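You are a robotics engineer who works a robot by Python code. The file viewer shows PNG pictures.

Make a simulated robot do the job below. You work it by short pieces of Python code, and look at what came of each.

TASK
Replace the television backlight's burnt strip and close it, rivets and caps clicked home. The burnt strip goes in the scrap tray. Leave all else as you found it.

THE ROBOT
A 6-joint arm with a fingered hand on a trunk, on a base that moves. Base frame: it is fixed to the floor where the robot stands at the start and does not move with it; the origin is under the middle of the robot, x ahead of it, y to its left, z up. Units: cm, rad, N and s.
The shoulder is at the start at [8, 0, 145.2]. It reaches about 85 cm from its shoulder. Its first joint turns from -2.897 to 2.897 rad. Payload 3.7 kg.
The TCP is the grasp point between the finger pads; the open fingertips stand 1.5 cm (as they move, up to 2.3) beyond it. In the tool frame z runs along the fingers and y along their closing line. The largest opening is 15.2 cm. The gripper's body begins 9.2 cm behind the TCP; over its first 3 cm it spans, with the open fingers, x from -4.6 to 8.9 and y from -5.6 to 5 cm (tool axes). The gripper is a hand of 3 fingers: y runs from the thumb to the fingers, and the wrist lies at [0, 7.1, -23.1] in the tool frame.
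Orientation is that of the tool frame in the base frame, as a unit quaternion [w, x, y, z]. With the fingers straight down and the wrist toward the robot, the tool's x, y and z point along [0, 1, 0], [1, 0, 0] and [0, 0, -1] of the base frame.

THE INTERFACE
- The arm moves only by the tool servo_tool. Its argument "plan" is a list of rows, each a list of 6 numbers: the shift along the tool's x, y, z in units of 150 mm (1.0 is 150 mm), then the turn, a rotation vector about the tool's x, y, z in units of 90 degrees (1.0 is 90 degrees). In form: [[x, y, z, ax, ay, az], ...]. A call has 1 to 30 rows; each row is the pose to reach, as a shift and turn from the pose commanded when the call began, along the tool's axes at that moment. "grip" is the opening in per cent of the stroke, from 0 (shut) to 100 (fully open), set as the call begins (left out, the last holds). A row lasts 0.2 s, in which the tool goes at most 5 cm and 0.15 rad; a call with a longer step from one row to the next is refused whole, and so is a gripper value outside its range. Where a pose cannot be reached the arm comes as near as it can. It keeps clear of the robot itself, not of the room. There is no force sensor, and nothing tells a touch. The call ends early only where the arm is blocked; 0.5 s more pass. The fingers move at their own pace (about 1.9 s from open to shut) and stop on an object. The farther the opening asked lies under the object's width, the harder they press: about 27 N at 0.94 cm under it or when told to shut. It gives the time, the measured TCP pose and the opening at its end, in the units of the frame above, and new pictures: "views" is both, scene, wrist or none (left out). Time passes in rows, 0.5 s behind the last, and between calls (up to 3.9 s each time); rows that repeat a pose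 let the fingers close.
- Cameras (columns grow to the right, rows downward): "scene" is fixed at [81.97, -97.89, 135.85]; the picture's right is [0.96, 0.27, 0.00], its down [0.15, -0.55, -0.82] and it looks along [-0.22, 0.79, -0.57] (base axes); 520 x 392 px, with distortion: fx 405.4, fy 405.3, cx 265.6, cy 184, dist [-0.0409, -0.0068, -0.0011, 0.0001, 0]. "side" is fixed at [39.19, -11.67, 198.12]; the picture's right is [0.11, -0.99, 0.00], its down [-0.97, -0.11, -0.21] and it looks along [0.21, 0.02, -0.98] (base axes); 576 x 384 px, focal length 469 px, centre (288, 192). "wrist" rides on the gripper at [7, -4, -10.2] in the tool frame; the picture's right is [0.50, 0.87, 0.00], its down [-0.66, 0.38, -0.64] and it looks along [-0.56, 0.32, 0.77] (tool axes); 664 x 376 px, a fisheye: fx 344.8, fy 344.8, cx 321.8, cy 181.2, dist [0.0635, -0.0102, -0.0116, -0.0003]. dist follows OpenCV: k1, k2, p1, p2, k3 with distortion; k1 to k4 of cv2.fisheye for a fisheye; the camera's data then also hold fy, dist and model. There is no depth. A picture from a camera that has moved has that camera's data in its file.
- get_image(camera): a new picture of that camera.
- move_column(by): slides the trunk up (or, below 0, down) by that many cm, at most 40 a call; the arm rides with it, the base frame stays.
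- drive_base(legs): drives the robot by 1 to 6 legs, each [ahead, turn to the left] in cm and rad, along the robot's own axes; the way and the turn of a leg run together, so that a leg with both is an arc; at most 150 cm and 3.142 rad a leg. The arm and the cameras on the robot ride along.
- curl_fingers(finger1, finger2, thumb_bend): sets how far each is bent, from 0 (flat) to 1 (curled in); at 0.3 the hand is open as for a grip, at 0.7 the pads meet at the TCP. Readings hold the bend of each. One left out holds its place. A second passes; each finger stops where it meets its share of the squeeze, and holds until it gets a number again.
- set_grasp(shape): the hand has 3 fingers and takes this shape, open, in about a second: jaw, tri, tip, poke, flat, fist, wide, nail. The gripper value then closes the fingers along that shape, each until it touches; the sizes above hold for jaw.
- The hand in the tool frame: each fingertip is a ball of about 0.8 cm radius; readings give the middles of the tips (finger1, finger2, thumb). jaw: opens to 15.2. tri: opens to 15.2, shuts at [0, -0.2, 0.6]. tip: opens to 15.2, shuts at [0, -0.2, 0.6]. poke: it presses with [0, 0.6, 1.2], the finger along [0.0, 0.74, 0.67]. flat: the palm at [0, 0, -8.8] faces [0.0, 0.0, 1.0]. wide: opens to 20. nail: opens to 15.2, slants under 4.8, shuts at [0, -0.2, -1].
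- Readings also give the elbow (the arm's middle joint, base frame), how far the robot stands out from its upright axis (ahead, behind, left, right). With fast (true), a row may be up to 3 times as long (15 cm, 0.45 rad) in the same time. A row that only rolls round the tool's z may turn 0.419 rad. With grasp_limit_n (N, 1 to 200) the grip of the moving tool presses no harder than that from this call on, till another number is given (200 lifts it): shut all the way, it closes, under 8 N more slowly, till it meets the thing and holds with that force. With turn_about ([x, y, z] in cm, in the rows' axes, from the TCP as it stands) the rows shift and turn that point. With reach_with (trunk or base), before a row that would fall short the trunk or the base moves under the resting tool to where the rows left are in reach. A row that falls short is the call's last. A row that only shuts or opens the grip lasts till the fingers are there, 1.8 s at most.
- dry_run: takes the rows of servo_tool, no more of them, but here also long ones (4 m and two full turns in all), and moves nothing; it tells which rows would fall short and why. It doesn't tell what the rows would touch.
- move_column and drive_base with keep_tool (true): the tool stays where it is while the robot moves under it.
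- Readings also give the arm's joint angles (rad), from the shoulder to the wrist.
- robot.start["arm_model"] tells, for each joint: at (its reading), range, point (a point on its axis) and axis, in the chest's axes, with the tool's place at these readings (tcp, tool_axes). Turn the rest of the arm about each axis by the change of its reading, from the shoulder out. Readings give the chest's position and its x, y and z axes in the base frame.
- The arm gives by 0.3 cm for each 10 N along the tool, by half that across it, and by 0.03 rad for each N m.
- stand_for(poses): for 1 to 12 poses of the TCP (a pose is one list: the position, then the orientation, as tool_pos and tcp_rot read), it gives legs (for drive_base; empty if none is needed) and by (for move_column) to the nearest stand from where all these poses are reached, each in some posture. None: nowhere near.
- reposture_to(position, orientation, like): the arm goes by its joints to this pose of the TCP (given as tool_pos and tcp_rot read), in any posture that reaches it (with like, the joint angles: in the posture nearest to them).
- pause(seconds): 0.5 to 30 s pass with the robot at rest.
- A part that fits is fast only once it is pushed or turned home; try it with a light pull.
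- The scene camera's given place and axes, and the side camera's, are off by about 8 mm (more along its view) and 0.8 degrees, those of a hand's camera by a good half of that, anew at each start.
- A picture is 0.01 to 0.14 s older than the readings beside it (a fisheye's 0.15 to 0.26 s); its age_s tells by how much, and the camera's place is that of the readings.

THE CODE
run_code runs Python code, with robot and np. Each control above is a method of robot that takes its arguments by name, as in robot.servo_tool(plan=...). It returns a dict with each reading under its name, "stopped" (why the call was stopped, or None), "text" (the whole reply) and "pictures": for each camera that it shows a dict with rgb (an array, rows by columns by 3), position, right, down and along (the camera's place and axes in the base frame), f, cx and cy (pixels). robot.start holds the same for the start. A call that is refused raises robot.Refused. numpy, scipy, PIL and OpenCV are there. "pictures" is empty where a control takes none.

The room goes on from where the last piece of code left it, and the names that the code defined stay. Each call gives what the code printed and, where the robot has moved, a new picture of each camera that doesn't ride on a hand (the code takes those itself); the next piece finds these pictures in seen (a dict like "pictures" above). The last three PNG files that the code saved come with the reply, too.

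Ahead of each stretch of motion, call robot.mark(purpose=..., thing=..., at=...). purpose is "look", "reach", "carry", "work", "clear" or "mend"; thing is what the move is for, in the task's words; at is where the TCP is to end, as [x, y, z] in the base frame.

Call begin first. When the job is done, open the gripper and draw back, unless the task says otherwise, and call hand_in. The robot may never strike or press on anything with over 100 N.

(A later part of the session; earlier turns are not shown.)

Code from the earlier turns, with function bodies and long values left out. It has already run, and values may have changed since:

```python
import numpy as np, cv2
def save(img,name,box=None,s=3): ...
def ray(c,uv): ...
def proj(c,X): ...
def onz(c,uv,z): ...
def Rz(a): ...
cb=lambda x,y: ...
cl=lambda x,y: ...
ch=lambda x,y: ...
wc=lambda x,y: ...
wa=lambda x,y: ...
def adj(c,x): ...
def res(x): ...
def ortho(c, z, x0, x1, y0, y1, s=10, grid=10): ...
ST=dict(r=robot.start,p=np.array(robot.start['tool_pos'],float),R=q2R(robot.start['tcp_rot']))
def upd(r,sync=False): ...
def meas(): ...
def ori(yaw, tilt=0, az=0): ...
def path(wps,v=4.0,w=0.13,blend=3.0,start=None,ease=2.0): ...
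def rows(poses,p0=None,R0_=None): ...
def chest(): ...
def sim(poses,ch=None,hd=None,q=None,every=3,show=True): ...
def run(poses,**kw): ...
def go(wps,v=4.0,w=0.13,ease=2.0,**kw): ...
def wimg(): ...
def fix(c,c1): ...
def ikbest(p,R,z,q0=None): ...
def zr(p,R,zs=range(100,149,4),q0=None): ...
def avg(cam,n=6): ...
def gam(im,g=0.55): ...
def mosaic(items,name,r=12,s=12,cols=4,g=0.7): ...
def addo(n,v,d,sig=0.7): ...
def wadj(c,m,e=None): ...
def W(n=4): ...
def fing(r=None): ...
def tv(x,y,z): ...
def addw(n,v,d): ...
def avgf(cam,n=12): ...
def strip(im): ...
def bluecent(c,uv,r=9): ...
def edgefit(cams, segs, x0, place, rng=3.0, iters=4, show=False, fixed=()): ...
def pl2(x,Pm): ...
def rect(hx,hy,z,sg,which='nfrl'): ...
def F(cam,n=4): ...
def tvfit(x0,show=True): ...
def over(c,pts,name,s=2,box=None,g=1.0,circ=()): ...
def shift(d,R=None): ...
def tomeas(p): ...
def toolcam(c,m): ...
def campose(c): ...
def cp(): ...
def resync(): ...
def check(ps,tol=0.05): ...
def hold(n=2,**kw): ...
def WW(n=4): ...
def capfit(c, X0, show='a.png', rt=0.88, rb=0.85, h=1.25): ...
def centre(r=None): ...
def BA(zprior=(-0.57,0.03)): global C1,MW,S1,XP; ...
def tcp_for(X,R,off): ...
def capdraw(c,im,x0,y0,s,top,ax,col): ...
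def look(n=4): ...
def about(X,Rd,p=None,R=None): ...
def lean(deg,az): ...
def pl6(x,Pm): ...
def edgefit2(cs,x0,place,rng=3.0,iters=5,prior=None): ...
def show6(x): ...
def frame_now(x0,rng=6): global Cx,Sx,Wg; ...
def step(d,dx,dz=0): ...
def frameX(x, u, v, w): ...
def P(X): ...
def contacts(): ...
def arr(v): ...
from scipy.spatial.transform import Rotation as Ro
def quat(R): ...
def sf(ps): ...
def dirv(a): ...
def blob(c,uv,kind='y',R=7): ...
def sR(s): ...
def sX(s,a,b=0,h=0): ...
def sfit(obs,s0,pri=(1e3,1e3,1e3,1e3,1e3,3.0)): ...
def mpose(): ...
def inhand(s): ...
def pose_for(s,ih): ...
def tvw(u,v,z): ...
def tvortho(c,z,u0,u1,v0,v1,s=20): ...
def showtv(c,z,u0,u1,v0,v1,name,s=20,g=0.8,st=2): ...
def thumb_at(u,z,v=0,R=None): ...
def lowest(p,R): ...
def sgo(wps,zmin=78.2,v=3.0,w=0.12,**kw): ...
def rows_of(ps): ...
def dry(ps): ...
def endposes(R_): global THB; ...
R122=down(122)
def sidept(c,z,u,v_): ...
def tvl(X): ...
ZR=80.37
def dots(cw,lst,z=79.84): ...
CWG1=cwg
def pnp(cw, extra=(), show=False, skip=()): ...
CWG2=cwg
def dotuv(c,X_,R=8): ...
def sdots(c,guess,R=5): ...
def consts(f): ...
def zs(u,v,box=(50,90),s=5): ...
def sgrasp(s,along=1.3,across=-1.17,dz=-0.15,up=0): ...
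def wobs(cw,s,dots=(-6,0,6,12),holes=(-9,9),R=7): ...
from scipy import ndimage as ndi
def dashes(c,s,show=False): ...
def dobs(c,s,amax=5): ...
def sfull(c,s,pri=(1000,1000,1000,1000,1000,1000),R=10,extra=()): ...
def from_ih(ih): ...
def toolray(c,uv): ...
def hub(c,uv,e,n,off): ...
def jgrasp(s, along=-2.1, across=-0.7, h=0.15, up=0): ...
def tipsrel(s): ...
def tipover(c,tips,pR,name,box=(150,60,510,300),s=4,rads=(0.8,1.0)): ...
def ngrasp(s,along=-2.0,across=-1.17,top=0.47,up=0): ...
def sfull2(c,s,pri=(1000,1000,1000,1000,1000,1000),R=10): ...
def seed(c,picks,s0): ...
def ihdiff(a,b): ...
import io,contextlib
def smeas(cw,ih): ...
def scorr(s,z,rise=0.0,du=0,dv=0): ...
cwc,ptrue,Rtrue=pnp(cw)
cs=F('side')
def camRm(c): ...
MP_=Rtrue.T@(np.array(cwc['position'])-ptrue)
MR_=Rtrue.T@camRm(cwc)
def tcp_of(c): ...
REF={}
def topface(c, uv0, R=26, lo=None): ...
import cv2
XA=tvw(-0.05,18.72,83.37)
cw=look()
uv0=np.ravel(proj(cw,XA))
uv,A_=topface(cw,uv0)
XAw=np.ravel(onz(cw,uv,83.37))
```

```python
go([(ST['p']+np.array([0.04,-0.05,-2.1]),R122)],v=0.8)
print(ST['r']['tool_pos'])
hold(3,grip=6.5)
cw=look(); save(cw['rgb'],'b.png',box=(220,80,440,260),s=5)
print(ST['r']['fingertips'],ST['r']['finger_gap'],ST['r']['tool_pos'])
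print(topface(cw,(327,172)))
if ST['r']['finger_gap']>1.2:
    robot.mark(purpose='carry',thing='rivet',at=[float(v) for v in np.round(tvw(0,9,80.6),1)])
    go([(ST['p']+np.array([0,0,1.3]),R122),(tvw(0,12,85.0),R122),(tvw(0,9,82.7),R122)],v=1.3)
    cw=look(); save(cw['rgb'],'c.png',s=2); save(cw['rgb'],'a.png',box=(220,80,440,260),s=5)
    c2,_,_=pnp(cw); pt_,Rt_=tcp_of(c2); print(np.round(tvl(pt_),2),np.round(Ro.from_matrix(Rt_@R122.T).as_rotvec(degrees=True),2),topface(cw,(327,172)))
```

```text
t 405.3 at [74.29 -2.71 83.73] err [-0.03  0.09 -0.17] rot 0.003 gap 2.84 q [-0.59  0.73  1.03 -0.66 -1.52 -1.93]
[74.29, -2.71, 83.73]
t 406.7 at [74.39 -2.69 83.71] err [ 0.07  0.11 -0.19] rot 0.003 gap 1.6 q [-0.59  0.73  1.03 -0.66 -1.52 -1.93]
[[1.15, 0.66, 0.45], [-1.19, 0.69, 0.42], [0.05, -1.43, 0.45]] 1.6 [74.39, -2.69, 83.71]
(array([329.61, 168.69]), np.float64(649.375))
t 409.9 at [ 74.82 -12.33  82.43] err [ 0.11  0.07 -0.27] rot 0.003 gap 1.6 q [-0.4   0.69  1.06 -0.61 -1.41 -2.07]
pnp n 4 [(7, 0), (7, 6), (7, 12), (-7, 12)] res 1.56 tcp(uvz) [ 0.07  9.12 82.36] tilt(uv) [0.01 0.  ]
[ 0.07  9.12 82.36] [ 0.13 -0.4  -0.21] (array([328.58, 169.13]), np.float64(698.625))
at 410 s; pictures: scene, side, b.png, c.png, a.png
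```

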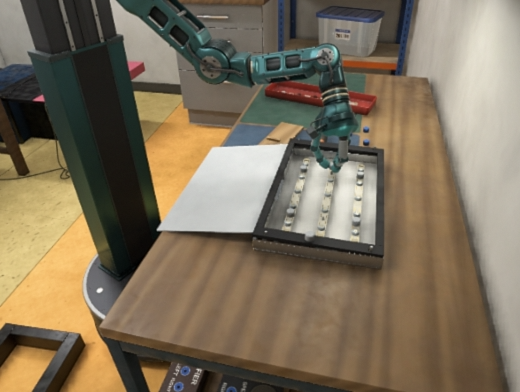

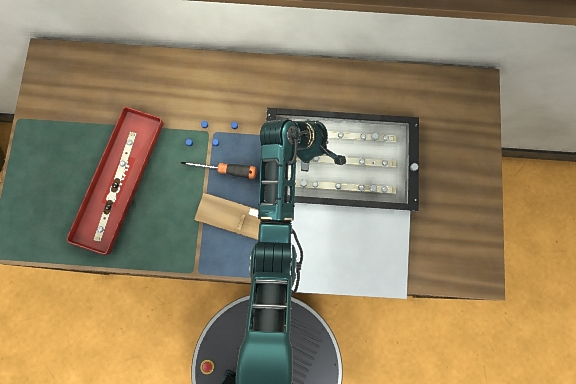

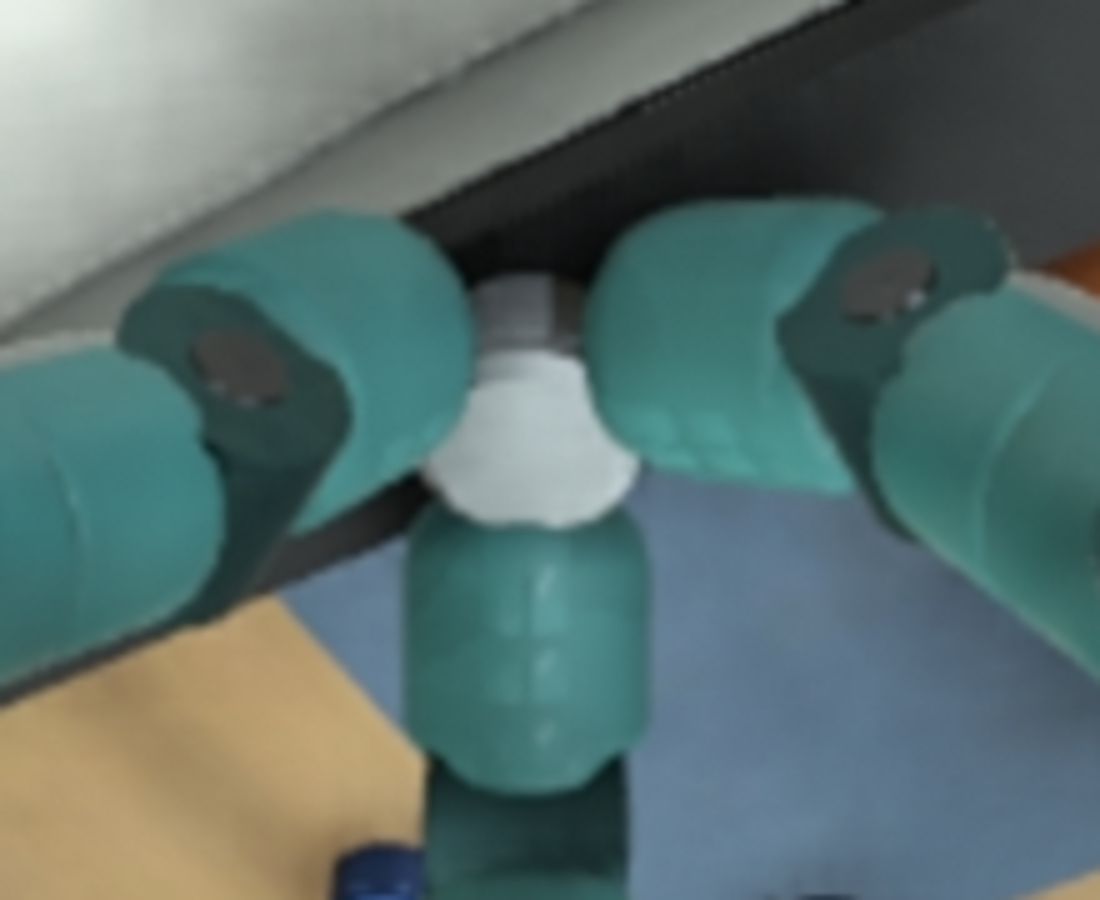

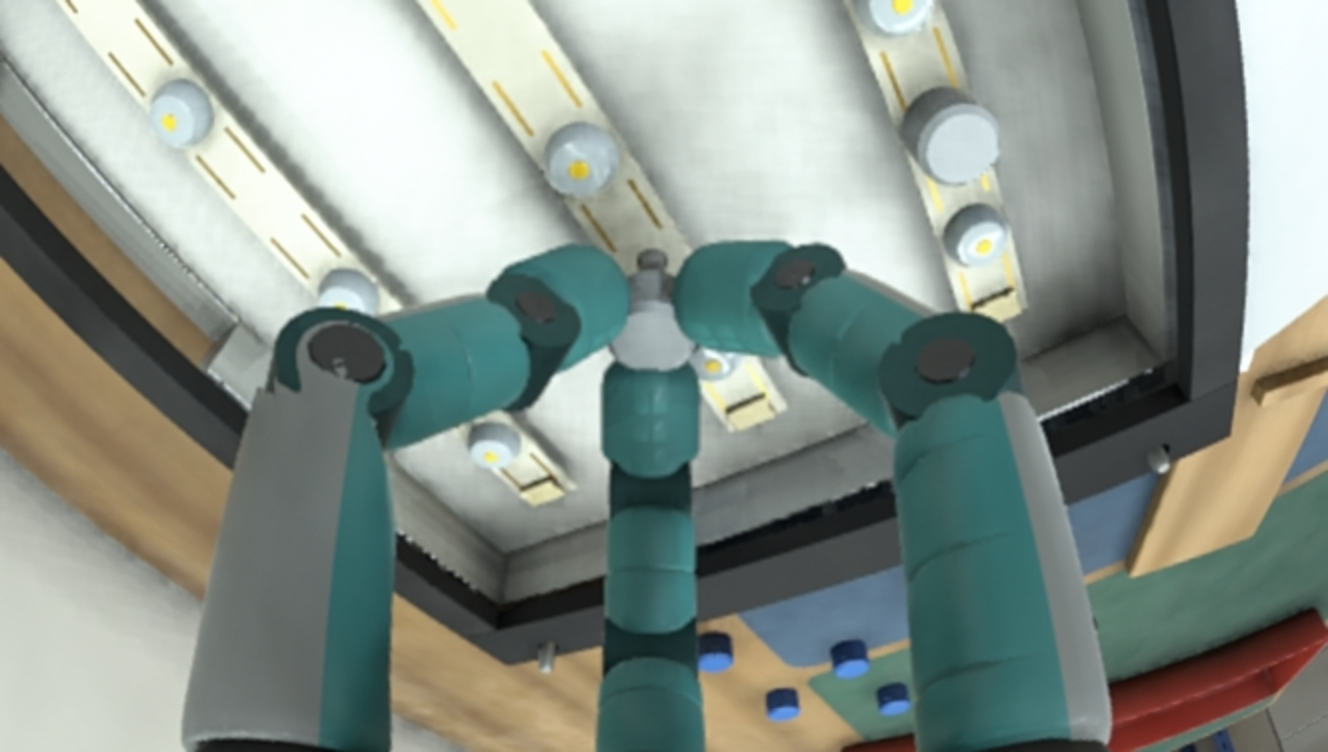

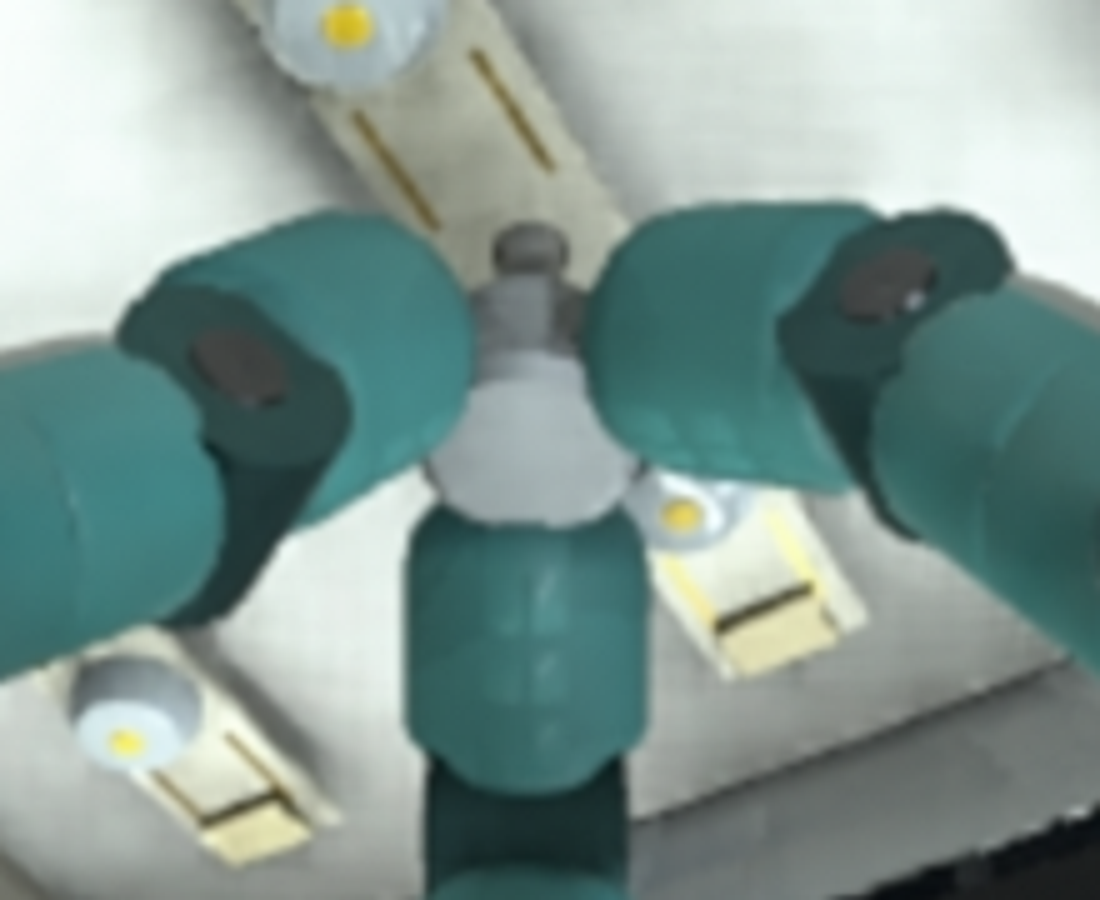

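```python
def tcpv(cw,skip=()):
    c2,_,_=pnp(cw,skip=skip); pt_,Rt_=tcp_of(c2); return pt_,Rt_,c2
pt_,Rt_,c2=tcpv(cw,skip=[(7,6)]); print(np.round(tvl(pt_),2),np.round(Ro.from_matrix(Rt_@R122.T).as_rotvec(degrees=True),2))
print('stud base px',proj(c2,tvw(0,9,79.17)),'axis under tcp',proj(c2,np.r_[pt_[:2],79.17]))
tgt=tvw(0.04,9.0,80.77)
d=tgt-pt_; print(d)
robot.mark(purpose='work',thing='rivet',at=[float(v) for v in np.round(tgt,1)])
p1=ST['p']+np.array([d[0],d[1],-0.5]); p2=ST['p']+d
go([(p1,R122),(p2,R122)],v=0.4)
cw=look(); save(cw['rgb'],'c.png',s=2); save(cw['rgb'],'a.png',box=(220,80,440,260),s=5); save(CWG1['rgb'],'b.png',box=(220,80,440,260),s=5)
pt_,Rt_,c2=tcpv(cw,skip=[(7,6)]); print(np.round(tvl(pt_),2),ST['r']['chest axes'][2],ST['r']['fingertips'])
```

```text
pnp n 3 [(7, 0), (7, 12), (-7, 12)] res 0.12 tcp(uvz) [ 0.09  9.09 82.37] tilt(uv) [0. 0.]
[ 0.09  9.09 82.36] [ 0.26 -0.2  -0.13]
stud base px [[325.92 128.63]] axis under tcp [[325.25 130.98]]
[-0.05 -0.1  -1.59]
t 411.8 at [ 74.87 -12.36  81.11] err [0.21 0.13 0.  ] rot 0.003 gap 1.6 q [-0.4   0.69  1.01 -0.61 -1.36 -2.04]
pnp n 4 [(7, 0), (7, 12), (-7, 6), (-7, 12)] res 0.12 tcp(uvz) [ 0.07  8.99 80.87] tilt(uv) [0.   0.01]
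[ 0.07  8.99 80.87] [-0.0001, 0.0001, 1.0] [[1.15, 0.66, 0.45], [-1.19, 0.69, 0.42], [0.05, -1.43, 0.45]]
at 412 s; pictures: scene, side, c.png, a.png, b.png
```

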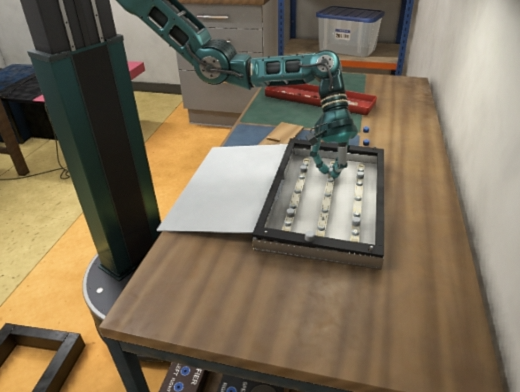

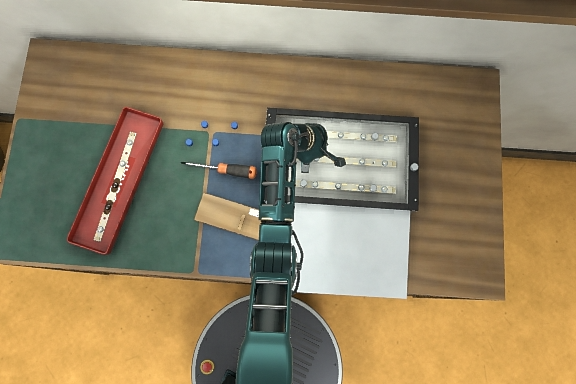

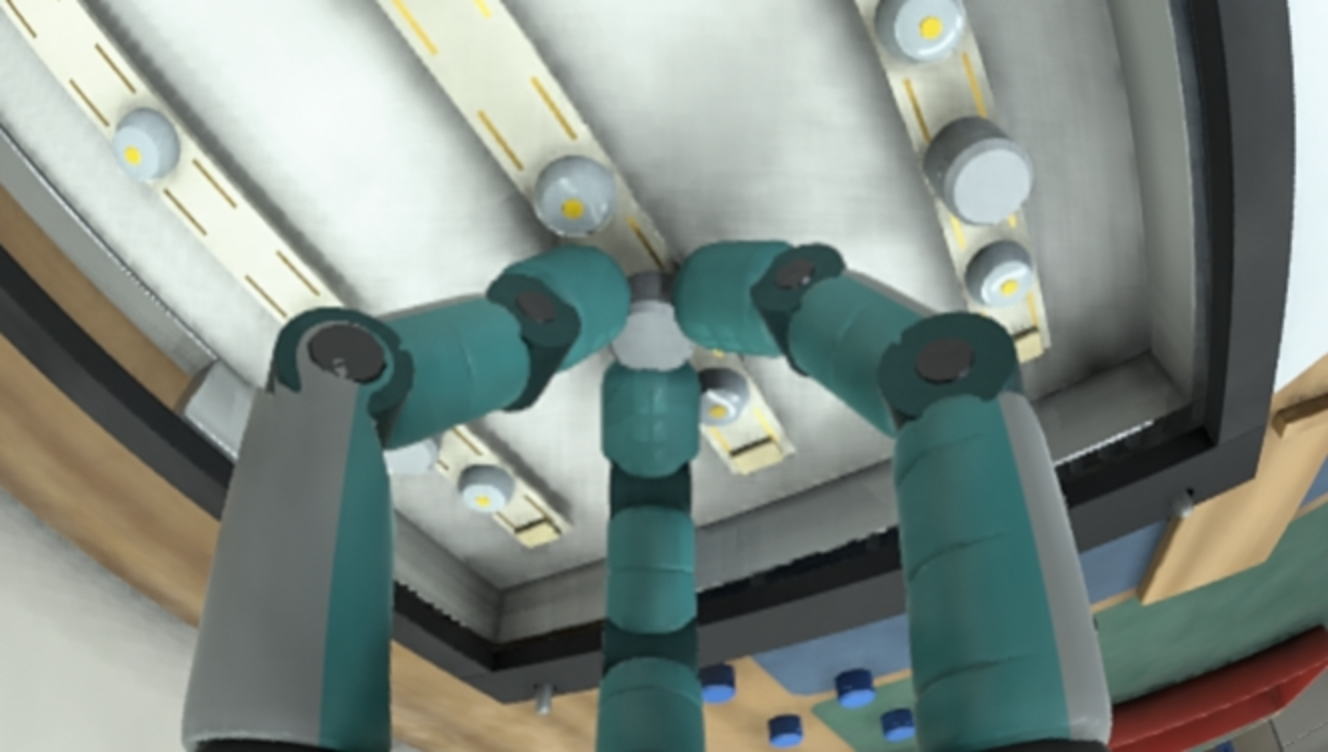

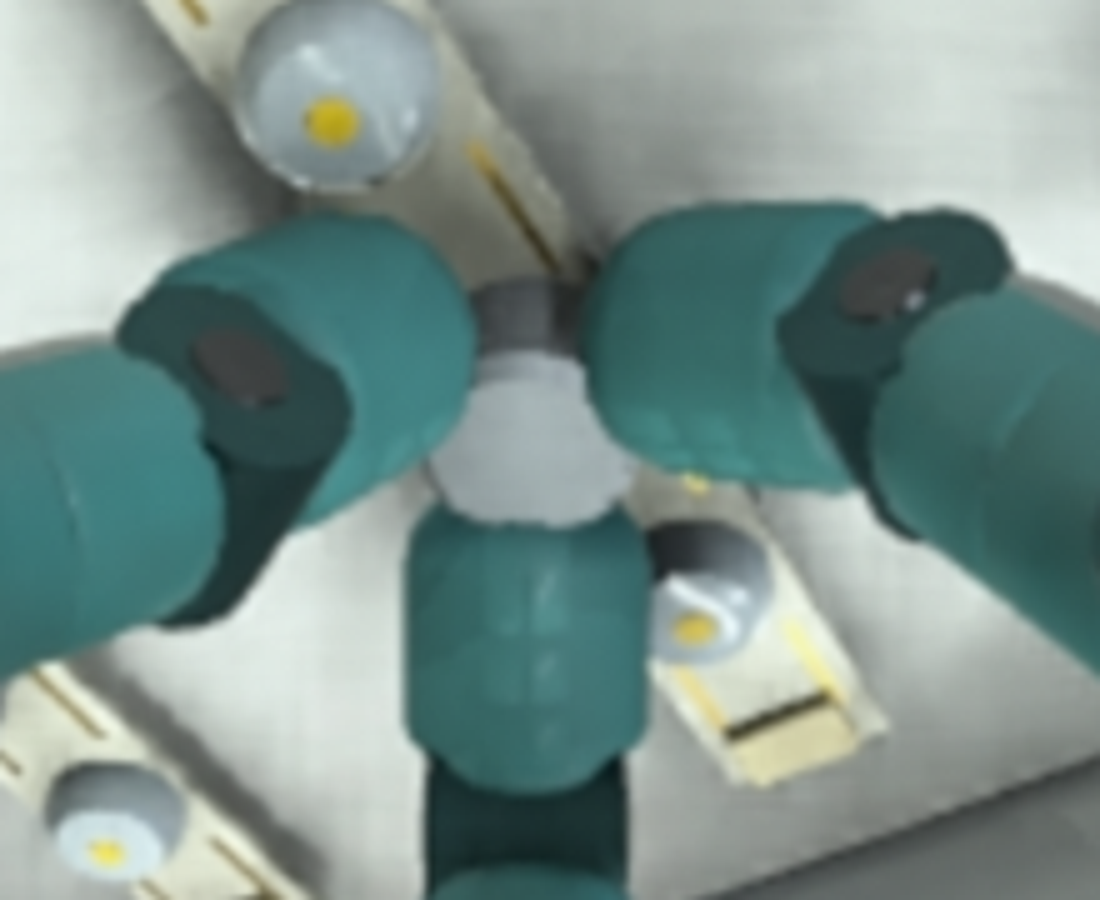

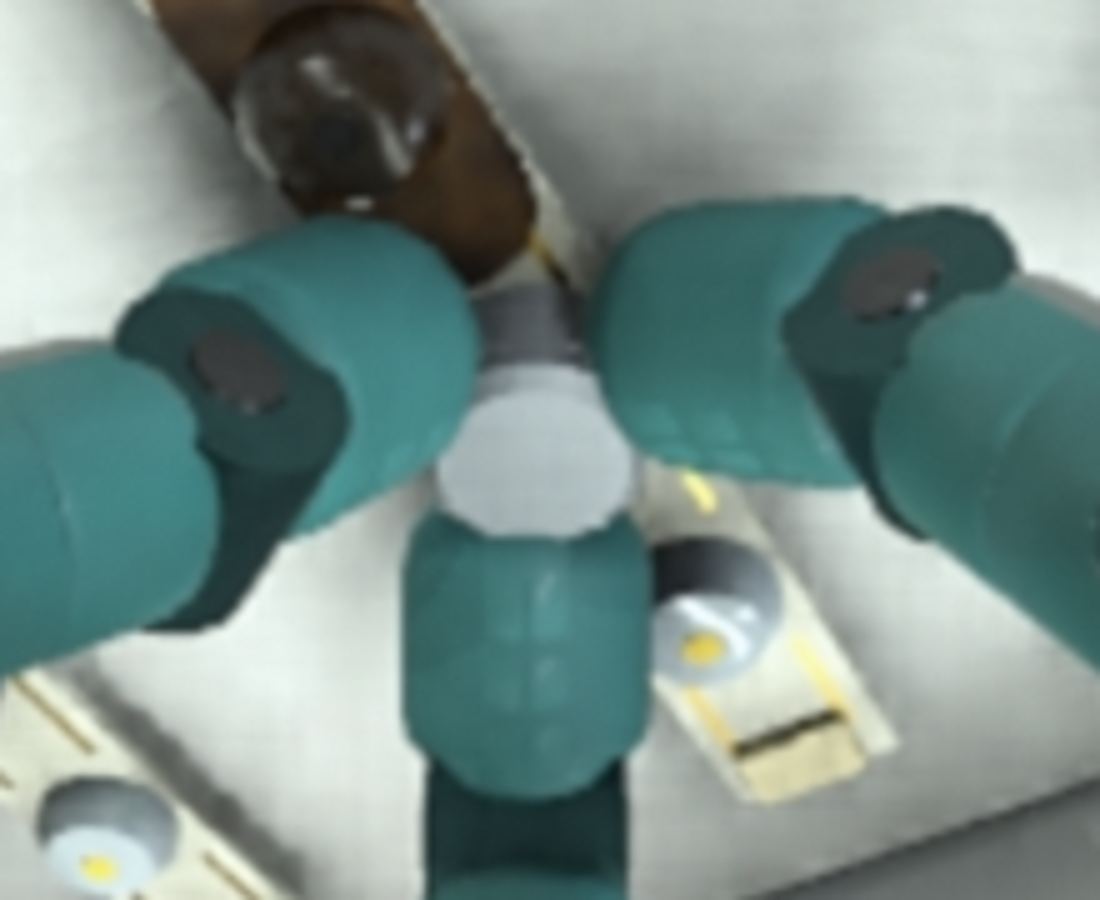

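```python
pN=ST['p'].copy()
go([(pN+np.array([0,0,-0.85]),R122)],v=0.3)
cw=look(); save(cw['rgb'],'a.png',box=(220,80,440,260),s=5)
pt_,Rt_,c2=tcpv(cw,skip=[(7,6)]); print(np.round(tvl(pt_),2),ST['r']['chest axes'][2],ST['r']['fingertips'])
def rivz(cw,c2,v_):
    # height of the rivet's top from its far rim and its near foot, assuming it is centred on the stud
    g=cw['rgb'].astype(float); col=g[:,324:331].mean(1)
    grey=col[:,0]/np.maximum(col[:,1],1)
    i=175+np.argmax(grey[175:200]<0.75); f=(grey[i-1]-0.75)/(grey[i-1]-grey[i]); vrim=i-1+f
    uv=(327,vrim); d=np.ravel(ray(c2,uv)); o=np.array(c2['position']); h=d[:2]/np.linalg.norm(d[:2])
    t=((tvw(0,v_,0)[:2]-o[:2])@h+0.8)/np.linalg.norm(d[:2]); return round(vrim,2),round(o[2]+t*d[2],2)
print('now',rivz(cw,c2,9),'ref',rivz(CWG1,REF['CWG1'][2],9),rivz(CWG2,REF['CWG2'][2],-9))
```

```text
t 413.8 at [ 74.87 -12.33  80.7 ] err [0.21 0.16 0.44] rot 0.008 gap 1.64 q [-0.4   0.69  0.99 -0.62 -1.34 -2.03]
pnp n 4 [(7, 0), (7, 12), (-7, 6), (-7, 12)] res 0.26 tcp(uvz) [ 0.06  8.99 80.6 ] tilt(uv) [0.01 0.  ]
[ 0.06  8.99 80.59] [-0.0019, 0.0002, 1.0] [[1.15, 0.66, 0.45], [-1.19, 0.69, 0.42], [0.05, -1.43, 0.45]]
now (np.float64(186.4), np.float64(80.39)) ref (np.float64(187.03), np.float64(80.4)) (np.float64(187.82), np.float64(80.45))
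at 414 s; pictures: scene, side, a.png
```

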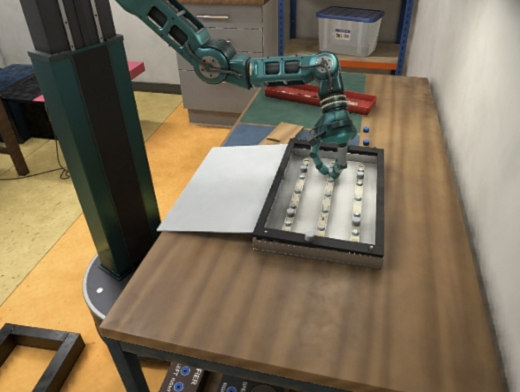

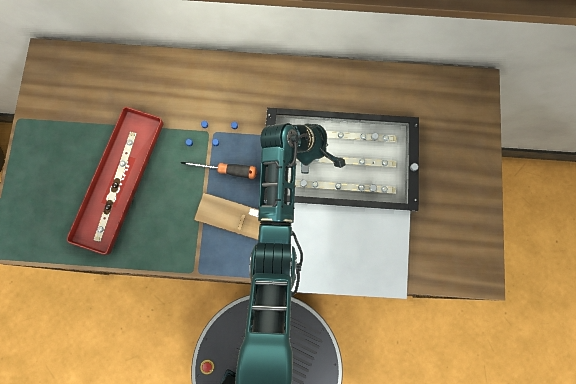

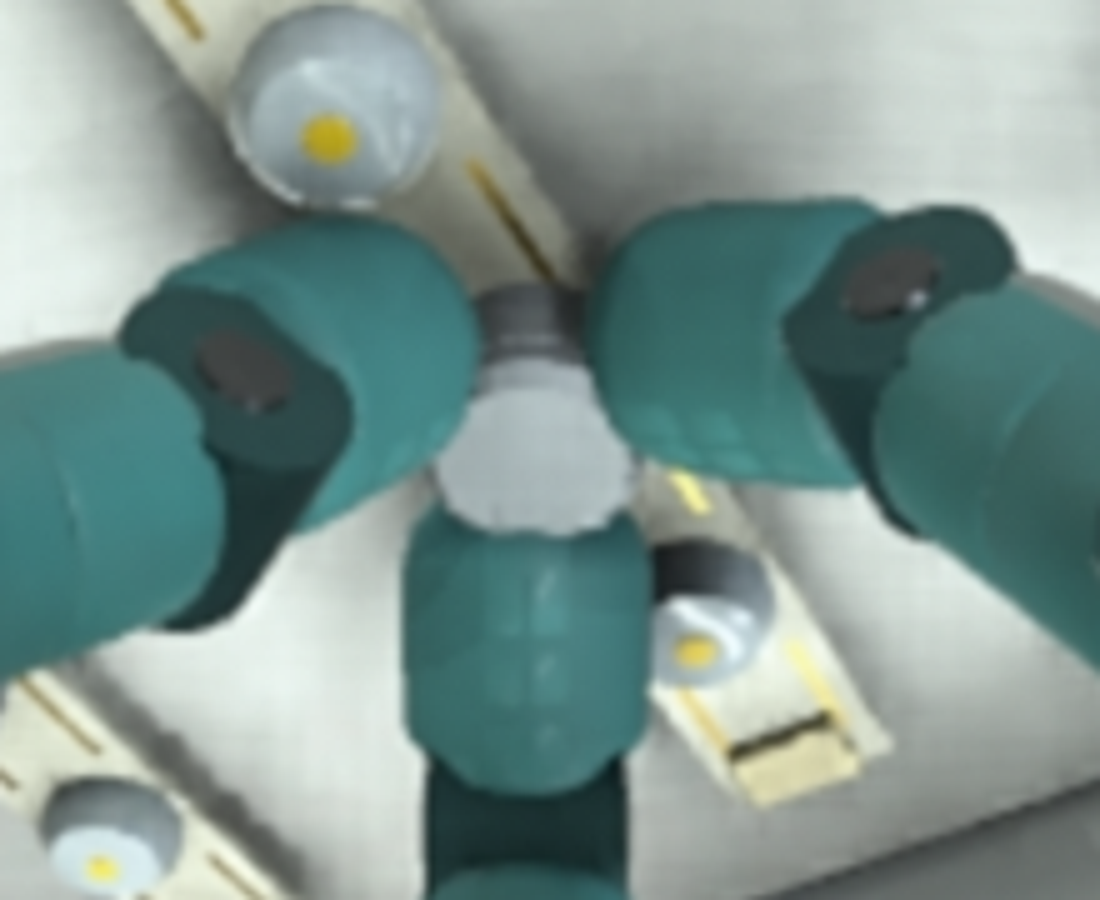

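```python
go([(pN+np.array([0,0,-0.2]),R122)],v=0.35,grip=6.5,grasp_limit_n=2)
print(ST['r']['finger_gap'],ST['r']['chest axes'][2])
go([(pN+np.array([0,0,0.45]),R122)],v=0.2)
cw=look(); save(cw['rgb'],'a.png',box=(220,80,440,260),s=5)
pt_,Rt_,c2=tcpv(cw,skip=[(7,6)]); print(np.round(tvl(pt_),2),ST['r']['chest axes'][2],ST['r']['fingertips'],rivz(cw,c2,9))
```

```text
t 415.6 at [ 74.87 -12.34  80.83] err [ 0.21  0.15 -0.08] rot 0.004 gap 1.57 q [-0.4   0.69  1.01 -0.61 -1.36 -2.04]
1.57 [-0.0005, 0.0002, 1.0]
t 417.1 at [ 74.72 -12.43  81.36] err [ 0.06  0.06 -0.2 ] rot 0.003 gap 1.63 q [-0.4   0.69  1.03 -0.61 -1.37 -2.05]
pnp n 4 [(7, 0), (7, 12), (-7, 6), (-7, 12)] res 0.19 tcp(uvz) [ 0.07  8.95 81.25] tilt(uv) [0.   0.01]
[ 0.07  8.95 81.25] [0.0, 0.0002, 1.0] [[1.34, 0.73, 0.62], [-1.35, 0.79, 0.61], [-0.02, -1.48, 0.57]] (np.float64(177.63), np.float64(80.46))
at 418 s; pictures: scene, side, a.png
```

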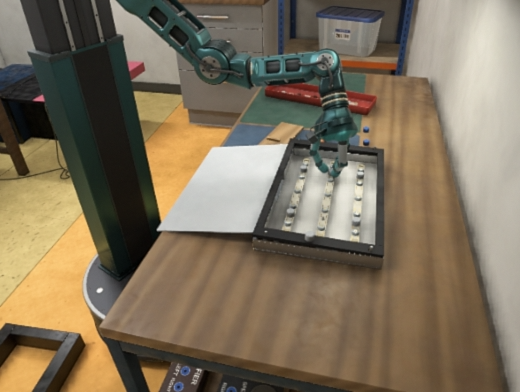

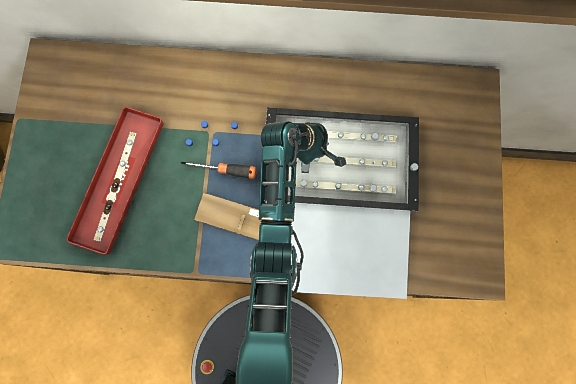

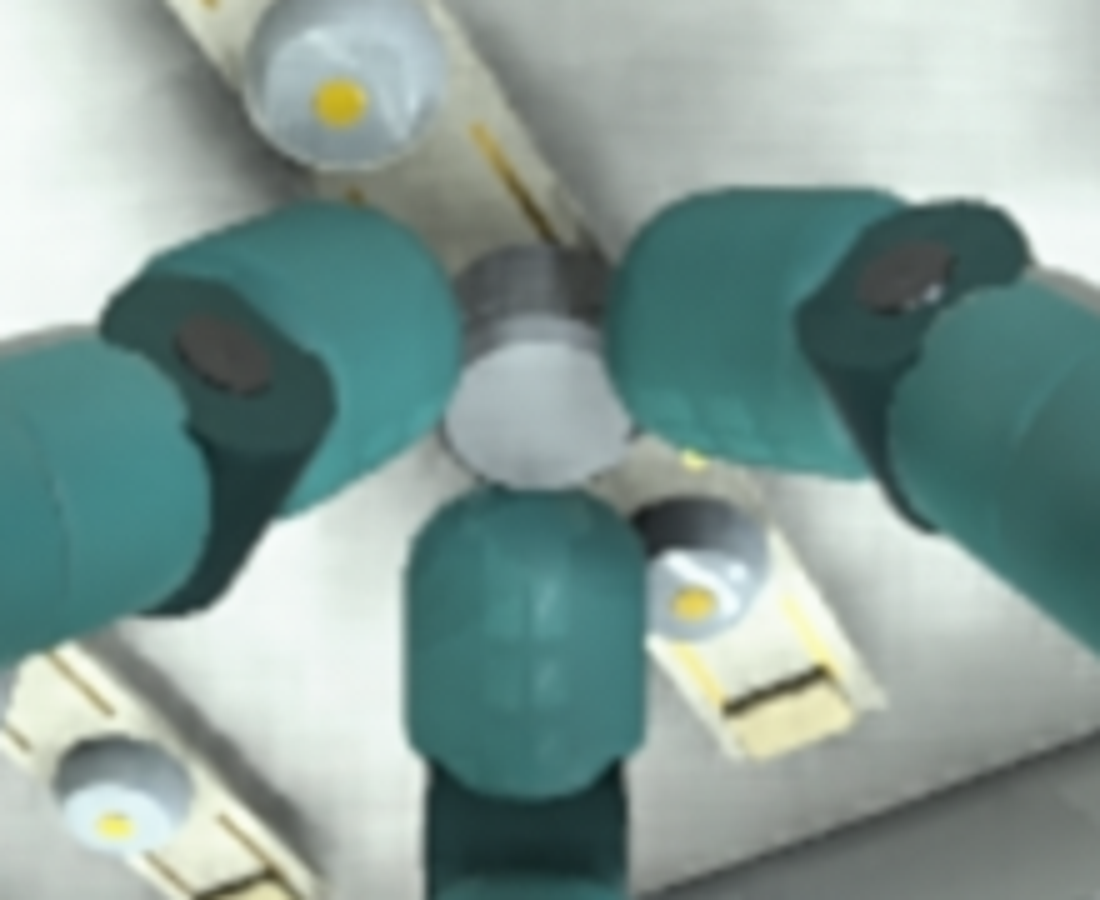

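```python
robot.mark(purpose='reach',thing='rivet',at=[float(v) for v in np.round(tvw(-1.5,-18.77,83.7),1)])
ps=path([(ST['p']+np.array([0,0,0.4]),R122),(ST['p']+np.array([0,-0.3,3.0]),R122),(tvw(-1.0,-10,86.2),R122),(tvw(-1.6,-18.85,86.0),R122)],v=2.6)
dry(ps+[(tvw(-1.6,-18.85,83.7),R122)])
go([(ST['p']+np.array([0,0,0.4]),R122),(ST['p']+np.array([0,-0.3,3.0]),R122),(tvw(-1.0,-10,86.2),R122),(tvw(-1.6,-18.85,86.0),R122)],v=2.6,grip=19,grasp_limit_n=200)
cw=look(); save(cw['rgb'],'c.png',s=2)
XB=tvw(-1.5,-18.77,83.37)
uv0=np.ravel(proj(cw,XB)); uv,A_=topface(cw,uv0); print(uv0,uv,A_)
XBw=np.ravel(onz(cw,uv,83.37)); print('rivet - tcp',np.round(XBw-mpose()[0],2),np.round(tvl(XBw),2),ST['r']['chest position'])
```

```text
t 420.9 at [ 74.06 -40.21  85.69] err [-0.01  0.07 -0.31] rot 0.003 gap 2.83 q [ 0.12  0.94  0.69 -0.4  -1.04 -2.49]
[327.59 138.77] [327.4  140.62] 683.0
rivet - tcp [ 0.15  0.11 -2.33] [ -1.44 -18.69  83.37] [12.81, -7.01, 128.46]
at 421 s; pictures: scene, side, c.png
```

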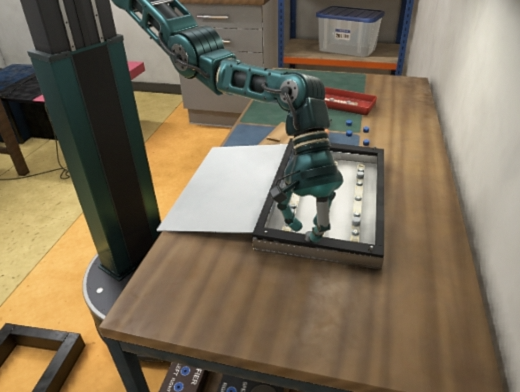

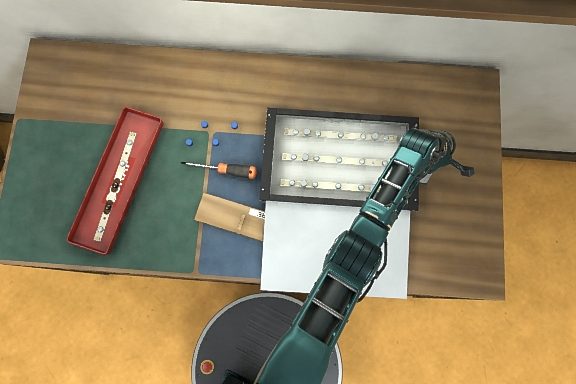

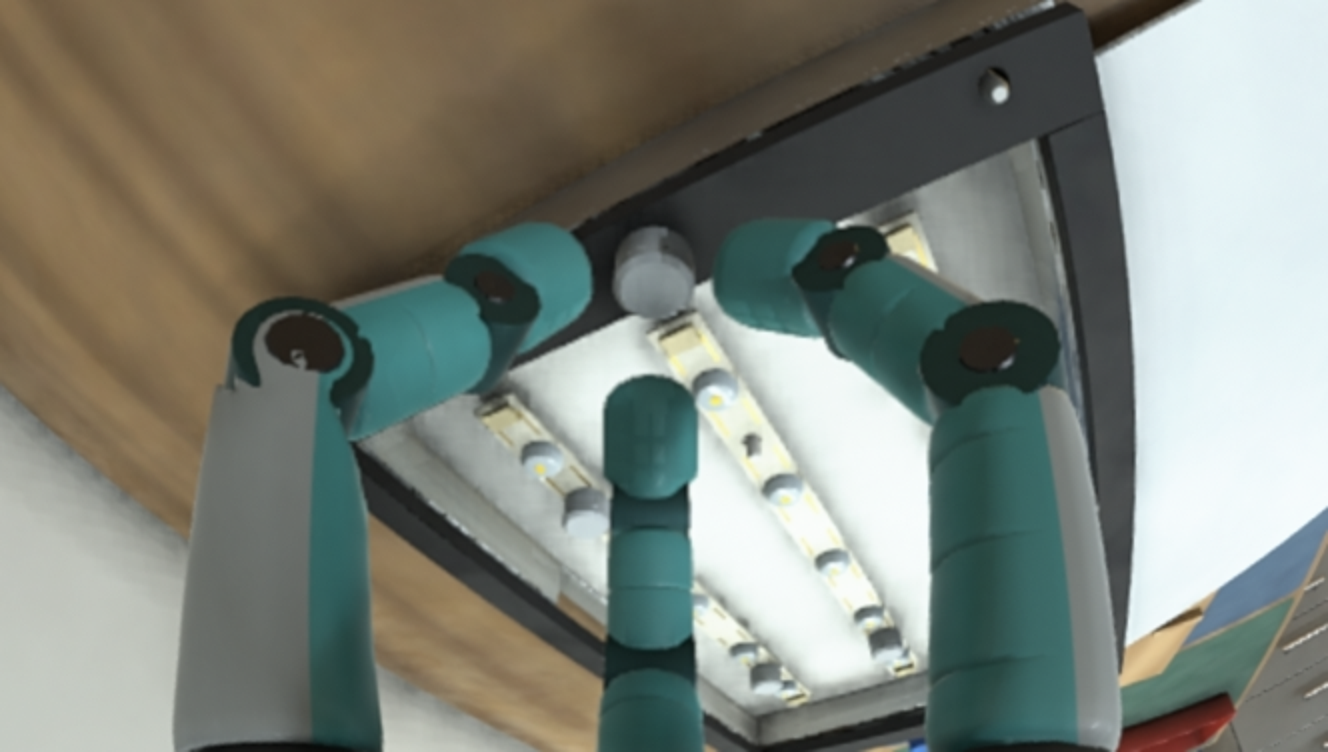

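```python
go([(ST['p']+np.array([0.12,0.06,-2.0]),R122)],v=0.8)
hold(3,grip=6.5)
cw=look(); save(cw['rgb'],'b.png',box=(220,80,440,260),s=5)
print(ST['r']['fingertips'],ST['r']['finger_gap'],ST['r']['tool_pos'])
if ST['r']['finger_gap']>1.2:
    robot.mark(purpose='carry',thing='rivet',at=[float(v) for v in np.round(tvw(0,-9,80.6),1)])
    go([(ST['p']+np.array([0,0,1.3]),R122),(tvw(-0.3,-12,85.0),R122),(tvw(-0.05,-9.08,82.8),R122)],v=1.3)
    cw=look(); save(cw['rgb'],'c.png',s=2); save(cw['rgb'],'a.png',box=(220,80,440,260),s=5)
    pt_,Rt_,c2=tcpv(cw,skip=[(7,-12)]); print(np.round(tvl(pt_),2),np.round(Ro.from_matrix(Rt_@R122.T).as_rotvec(degrees=True),2),rivz(cw,c2,-9))
```

```text
t 422.7 at [ 74.29 -40.15  83.86] err [ 0.1   0.07 -0.14] rot 0.003 gap 2.85 q [ 0.12  0.96  0.56 -0.43 -0.95 -2.44]
t 424.4 at [ 74.42 -40.22  83.74] err [ 0.23  0.   -0.26] rot 0.003 gap 1.62 q [ 0.12  0.96  0.56 -0.43 -0.95 -2.44]
[[1.33, 0.81, 0.47], [-1.18, 0.73, 0.56], [-0.03, -1.36, 0.51]] 1.58 [74.42, -40.22, 83.75]
t 427.6 at [ 75.36 -30.33  82.44] err [ 0.08  0.14 -0.36] rot 0.003 gap 1.57 q [-0.06  0.8   0.84 -0.49 -1.13 -2.32]
pnp n 2 [(7, -6), (-7, -6)] res 0.02 tcp(uvz) [ 0.13 -8.97 82.5 ] tilt(uv) [-0. -0.]
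[ 0.13 -8.97 82.49] [-0.16  0.16  0.1 ] (np.float64(181.41), np.float64(82.03))
at 428 s; pictures: scene, side, b.png, c.png, a.png
```

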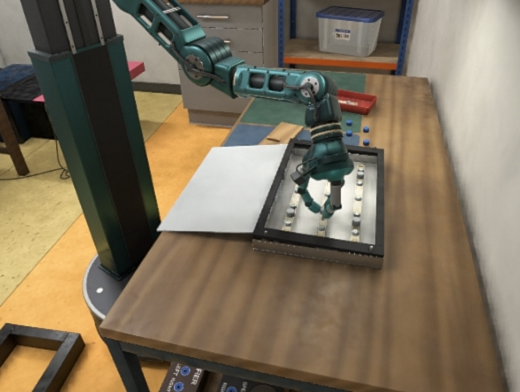

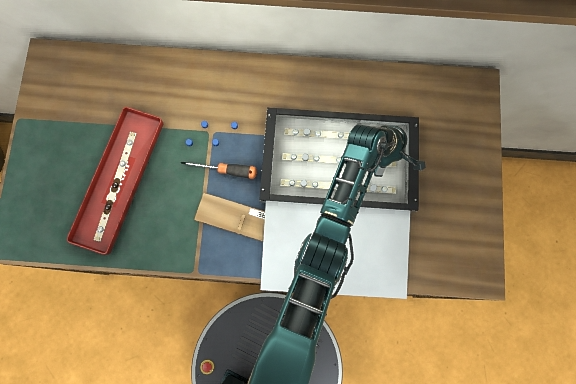

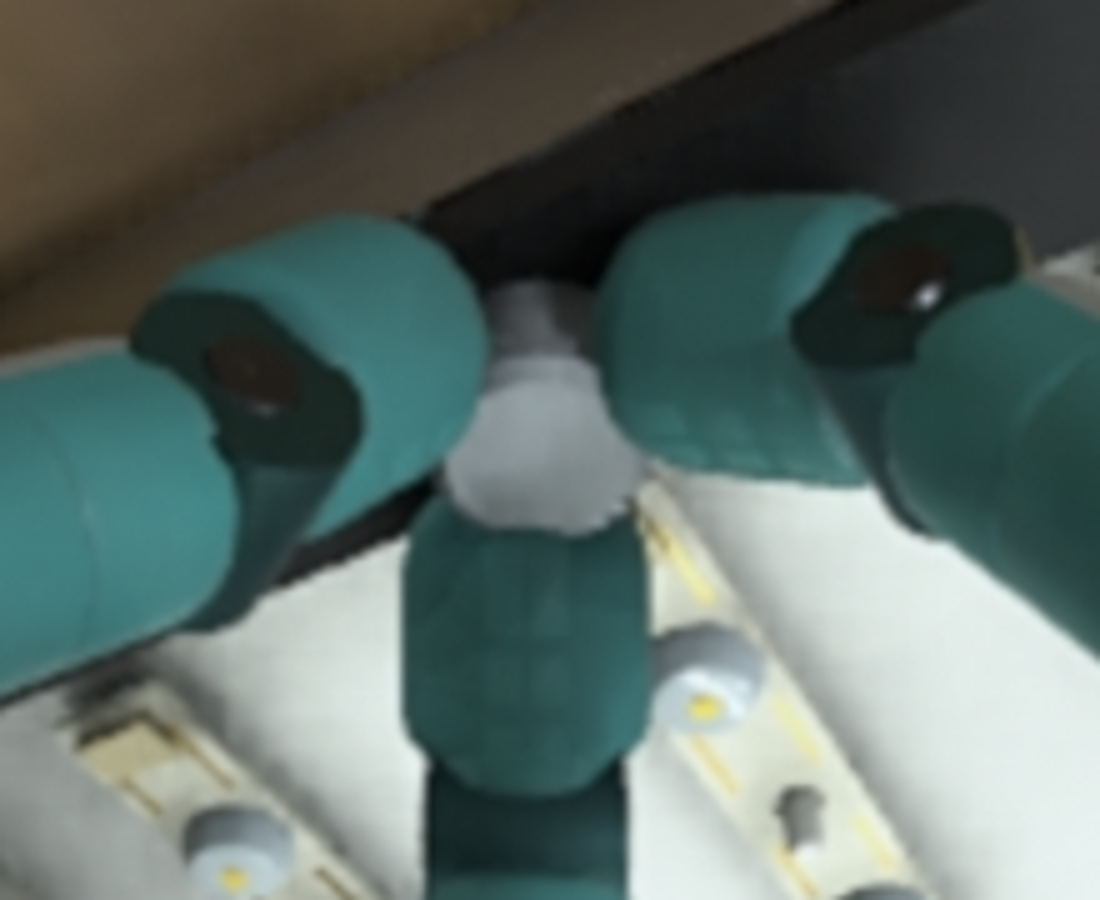

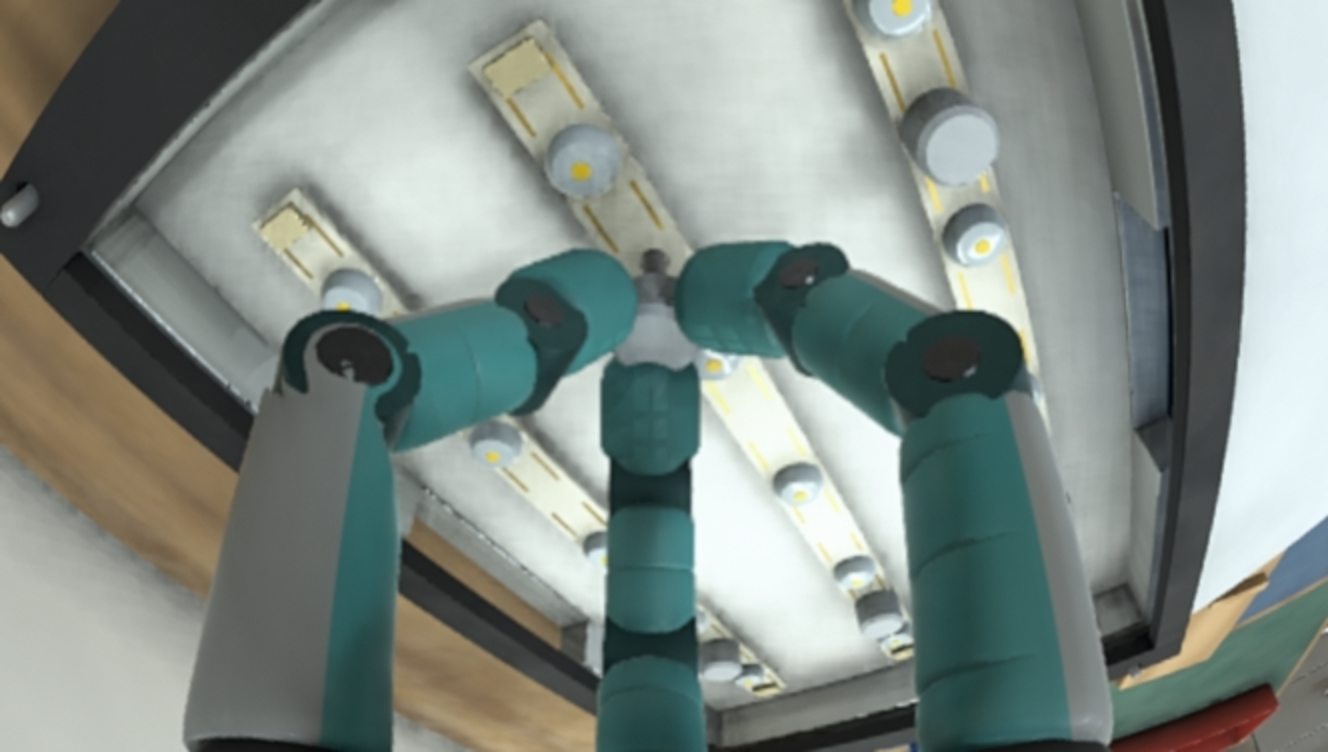

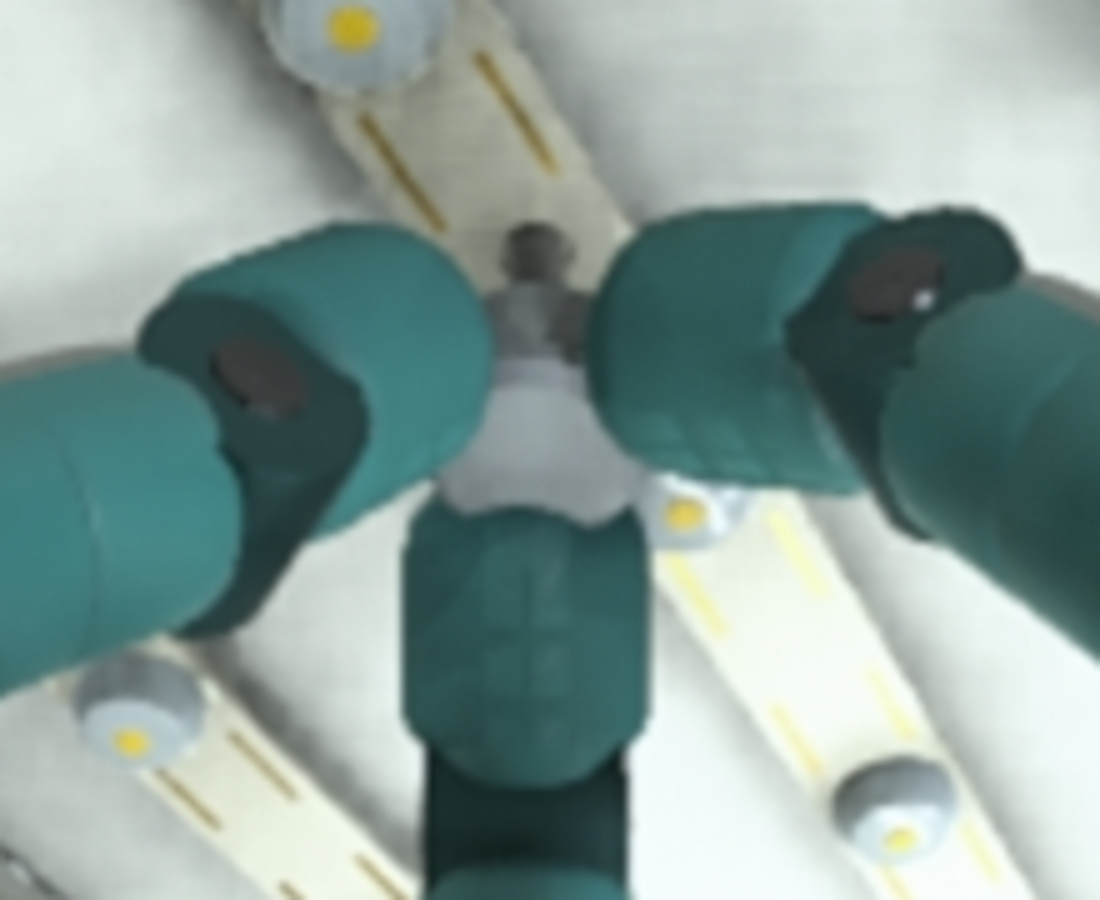

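```python
tgt=tvw(0.09,-9.01,80.78)
d=tgt-pt_; print(d)
robot.mark(purpose='work',thing='rivet',at=[float(v) for v in np.round(tgt,1)])
p1=ST['p']+np.array([d[0],d[1],-0.5]); p2=ST['p']+d
go([(p1,R122),(p2,R122)],v=0.4)
cw=look(); save(cw['rgb'],'c.png',s=2); save(cw['rgb'],'a.png',box=(220,80,440,260),s=5); save(CWG2['rgb'],'b.png',box=(220,80,440,260),s=5)
pt_,Rt_,c2=tcpv(cw,skip=[(7,-12)]); print(np.round(tvl(pt_),2),ST['r']['chest axes'][2],ST['r']['fingertips'],rivz(cw,c2,-9))
```

```text
[-0.04 -0.04 -1.71]
t 430.0 at [ 75.45 -30.34  80.88] err [ 0.2   0.16 -0.21] rot 0.002 gap 1.57 q [-0.06  0.81  0.76 -0.51 -1.07 -2.28]
pnp n 4 [(7, -6), (7, 0), (-7, -12), (-7, -6)] res 0.45 tcp(uvz) [ 0.07 -9.03 80.8 ] tilt(uv) [-0.  0.]
[ 0.07 -9.03 80.8 ] [-0.0002, -0.0004, 1.0] [[1.21, 0.68, 0.42], [-1.07, 0.62, 0.28], [0.0, -1.16, 0.5]] (np.float64(180.85), np.float64(80.21))
at 430 s; pictures: scene, side, c.png, a.png, b.png
```

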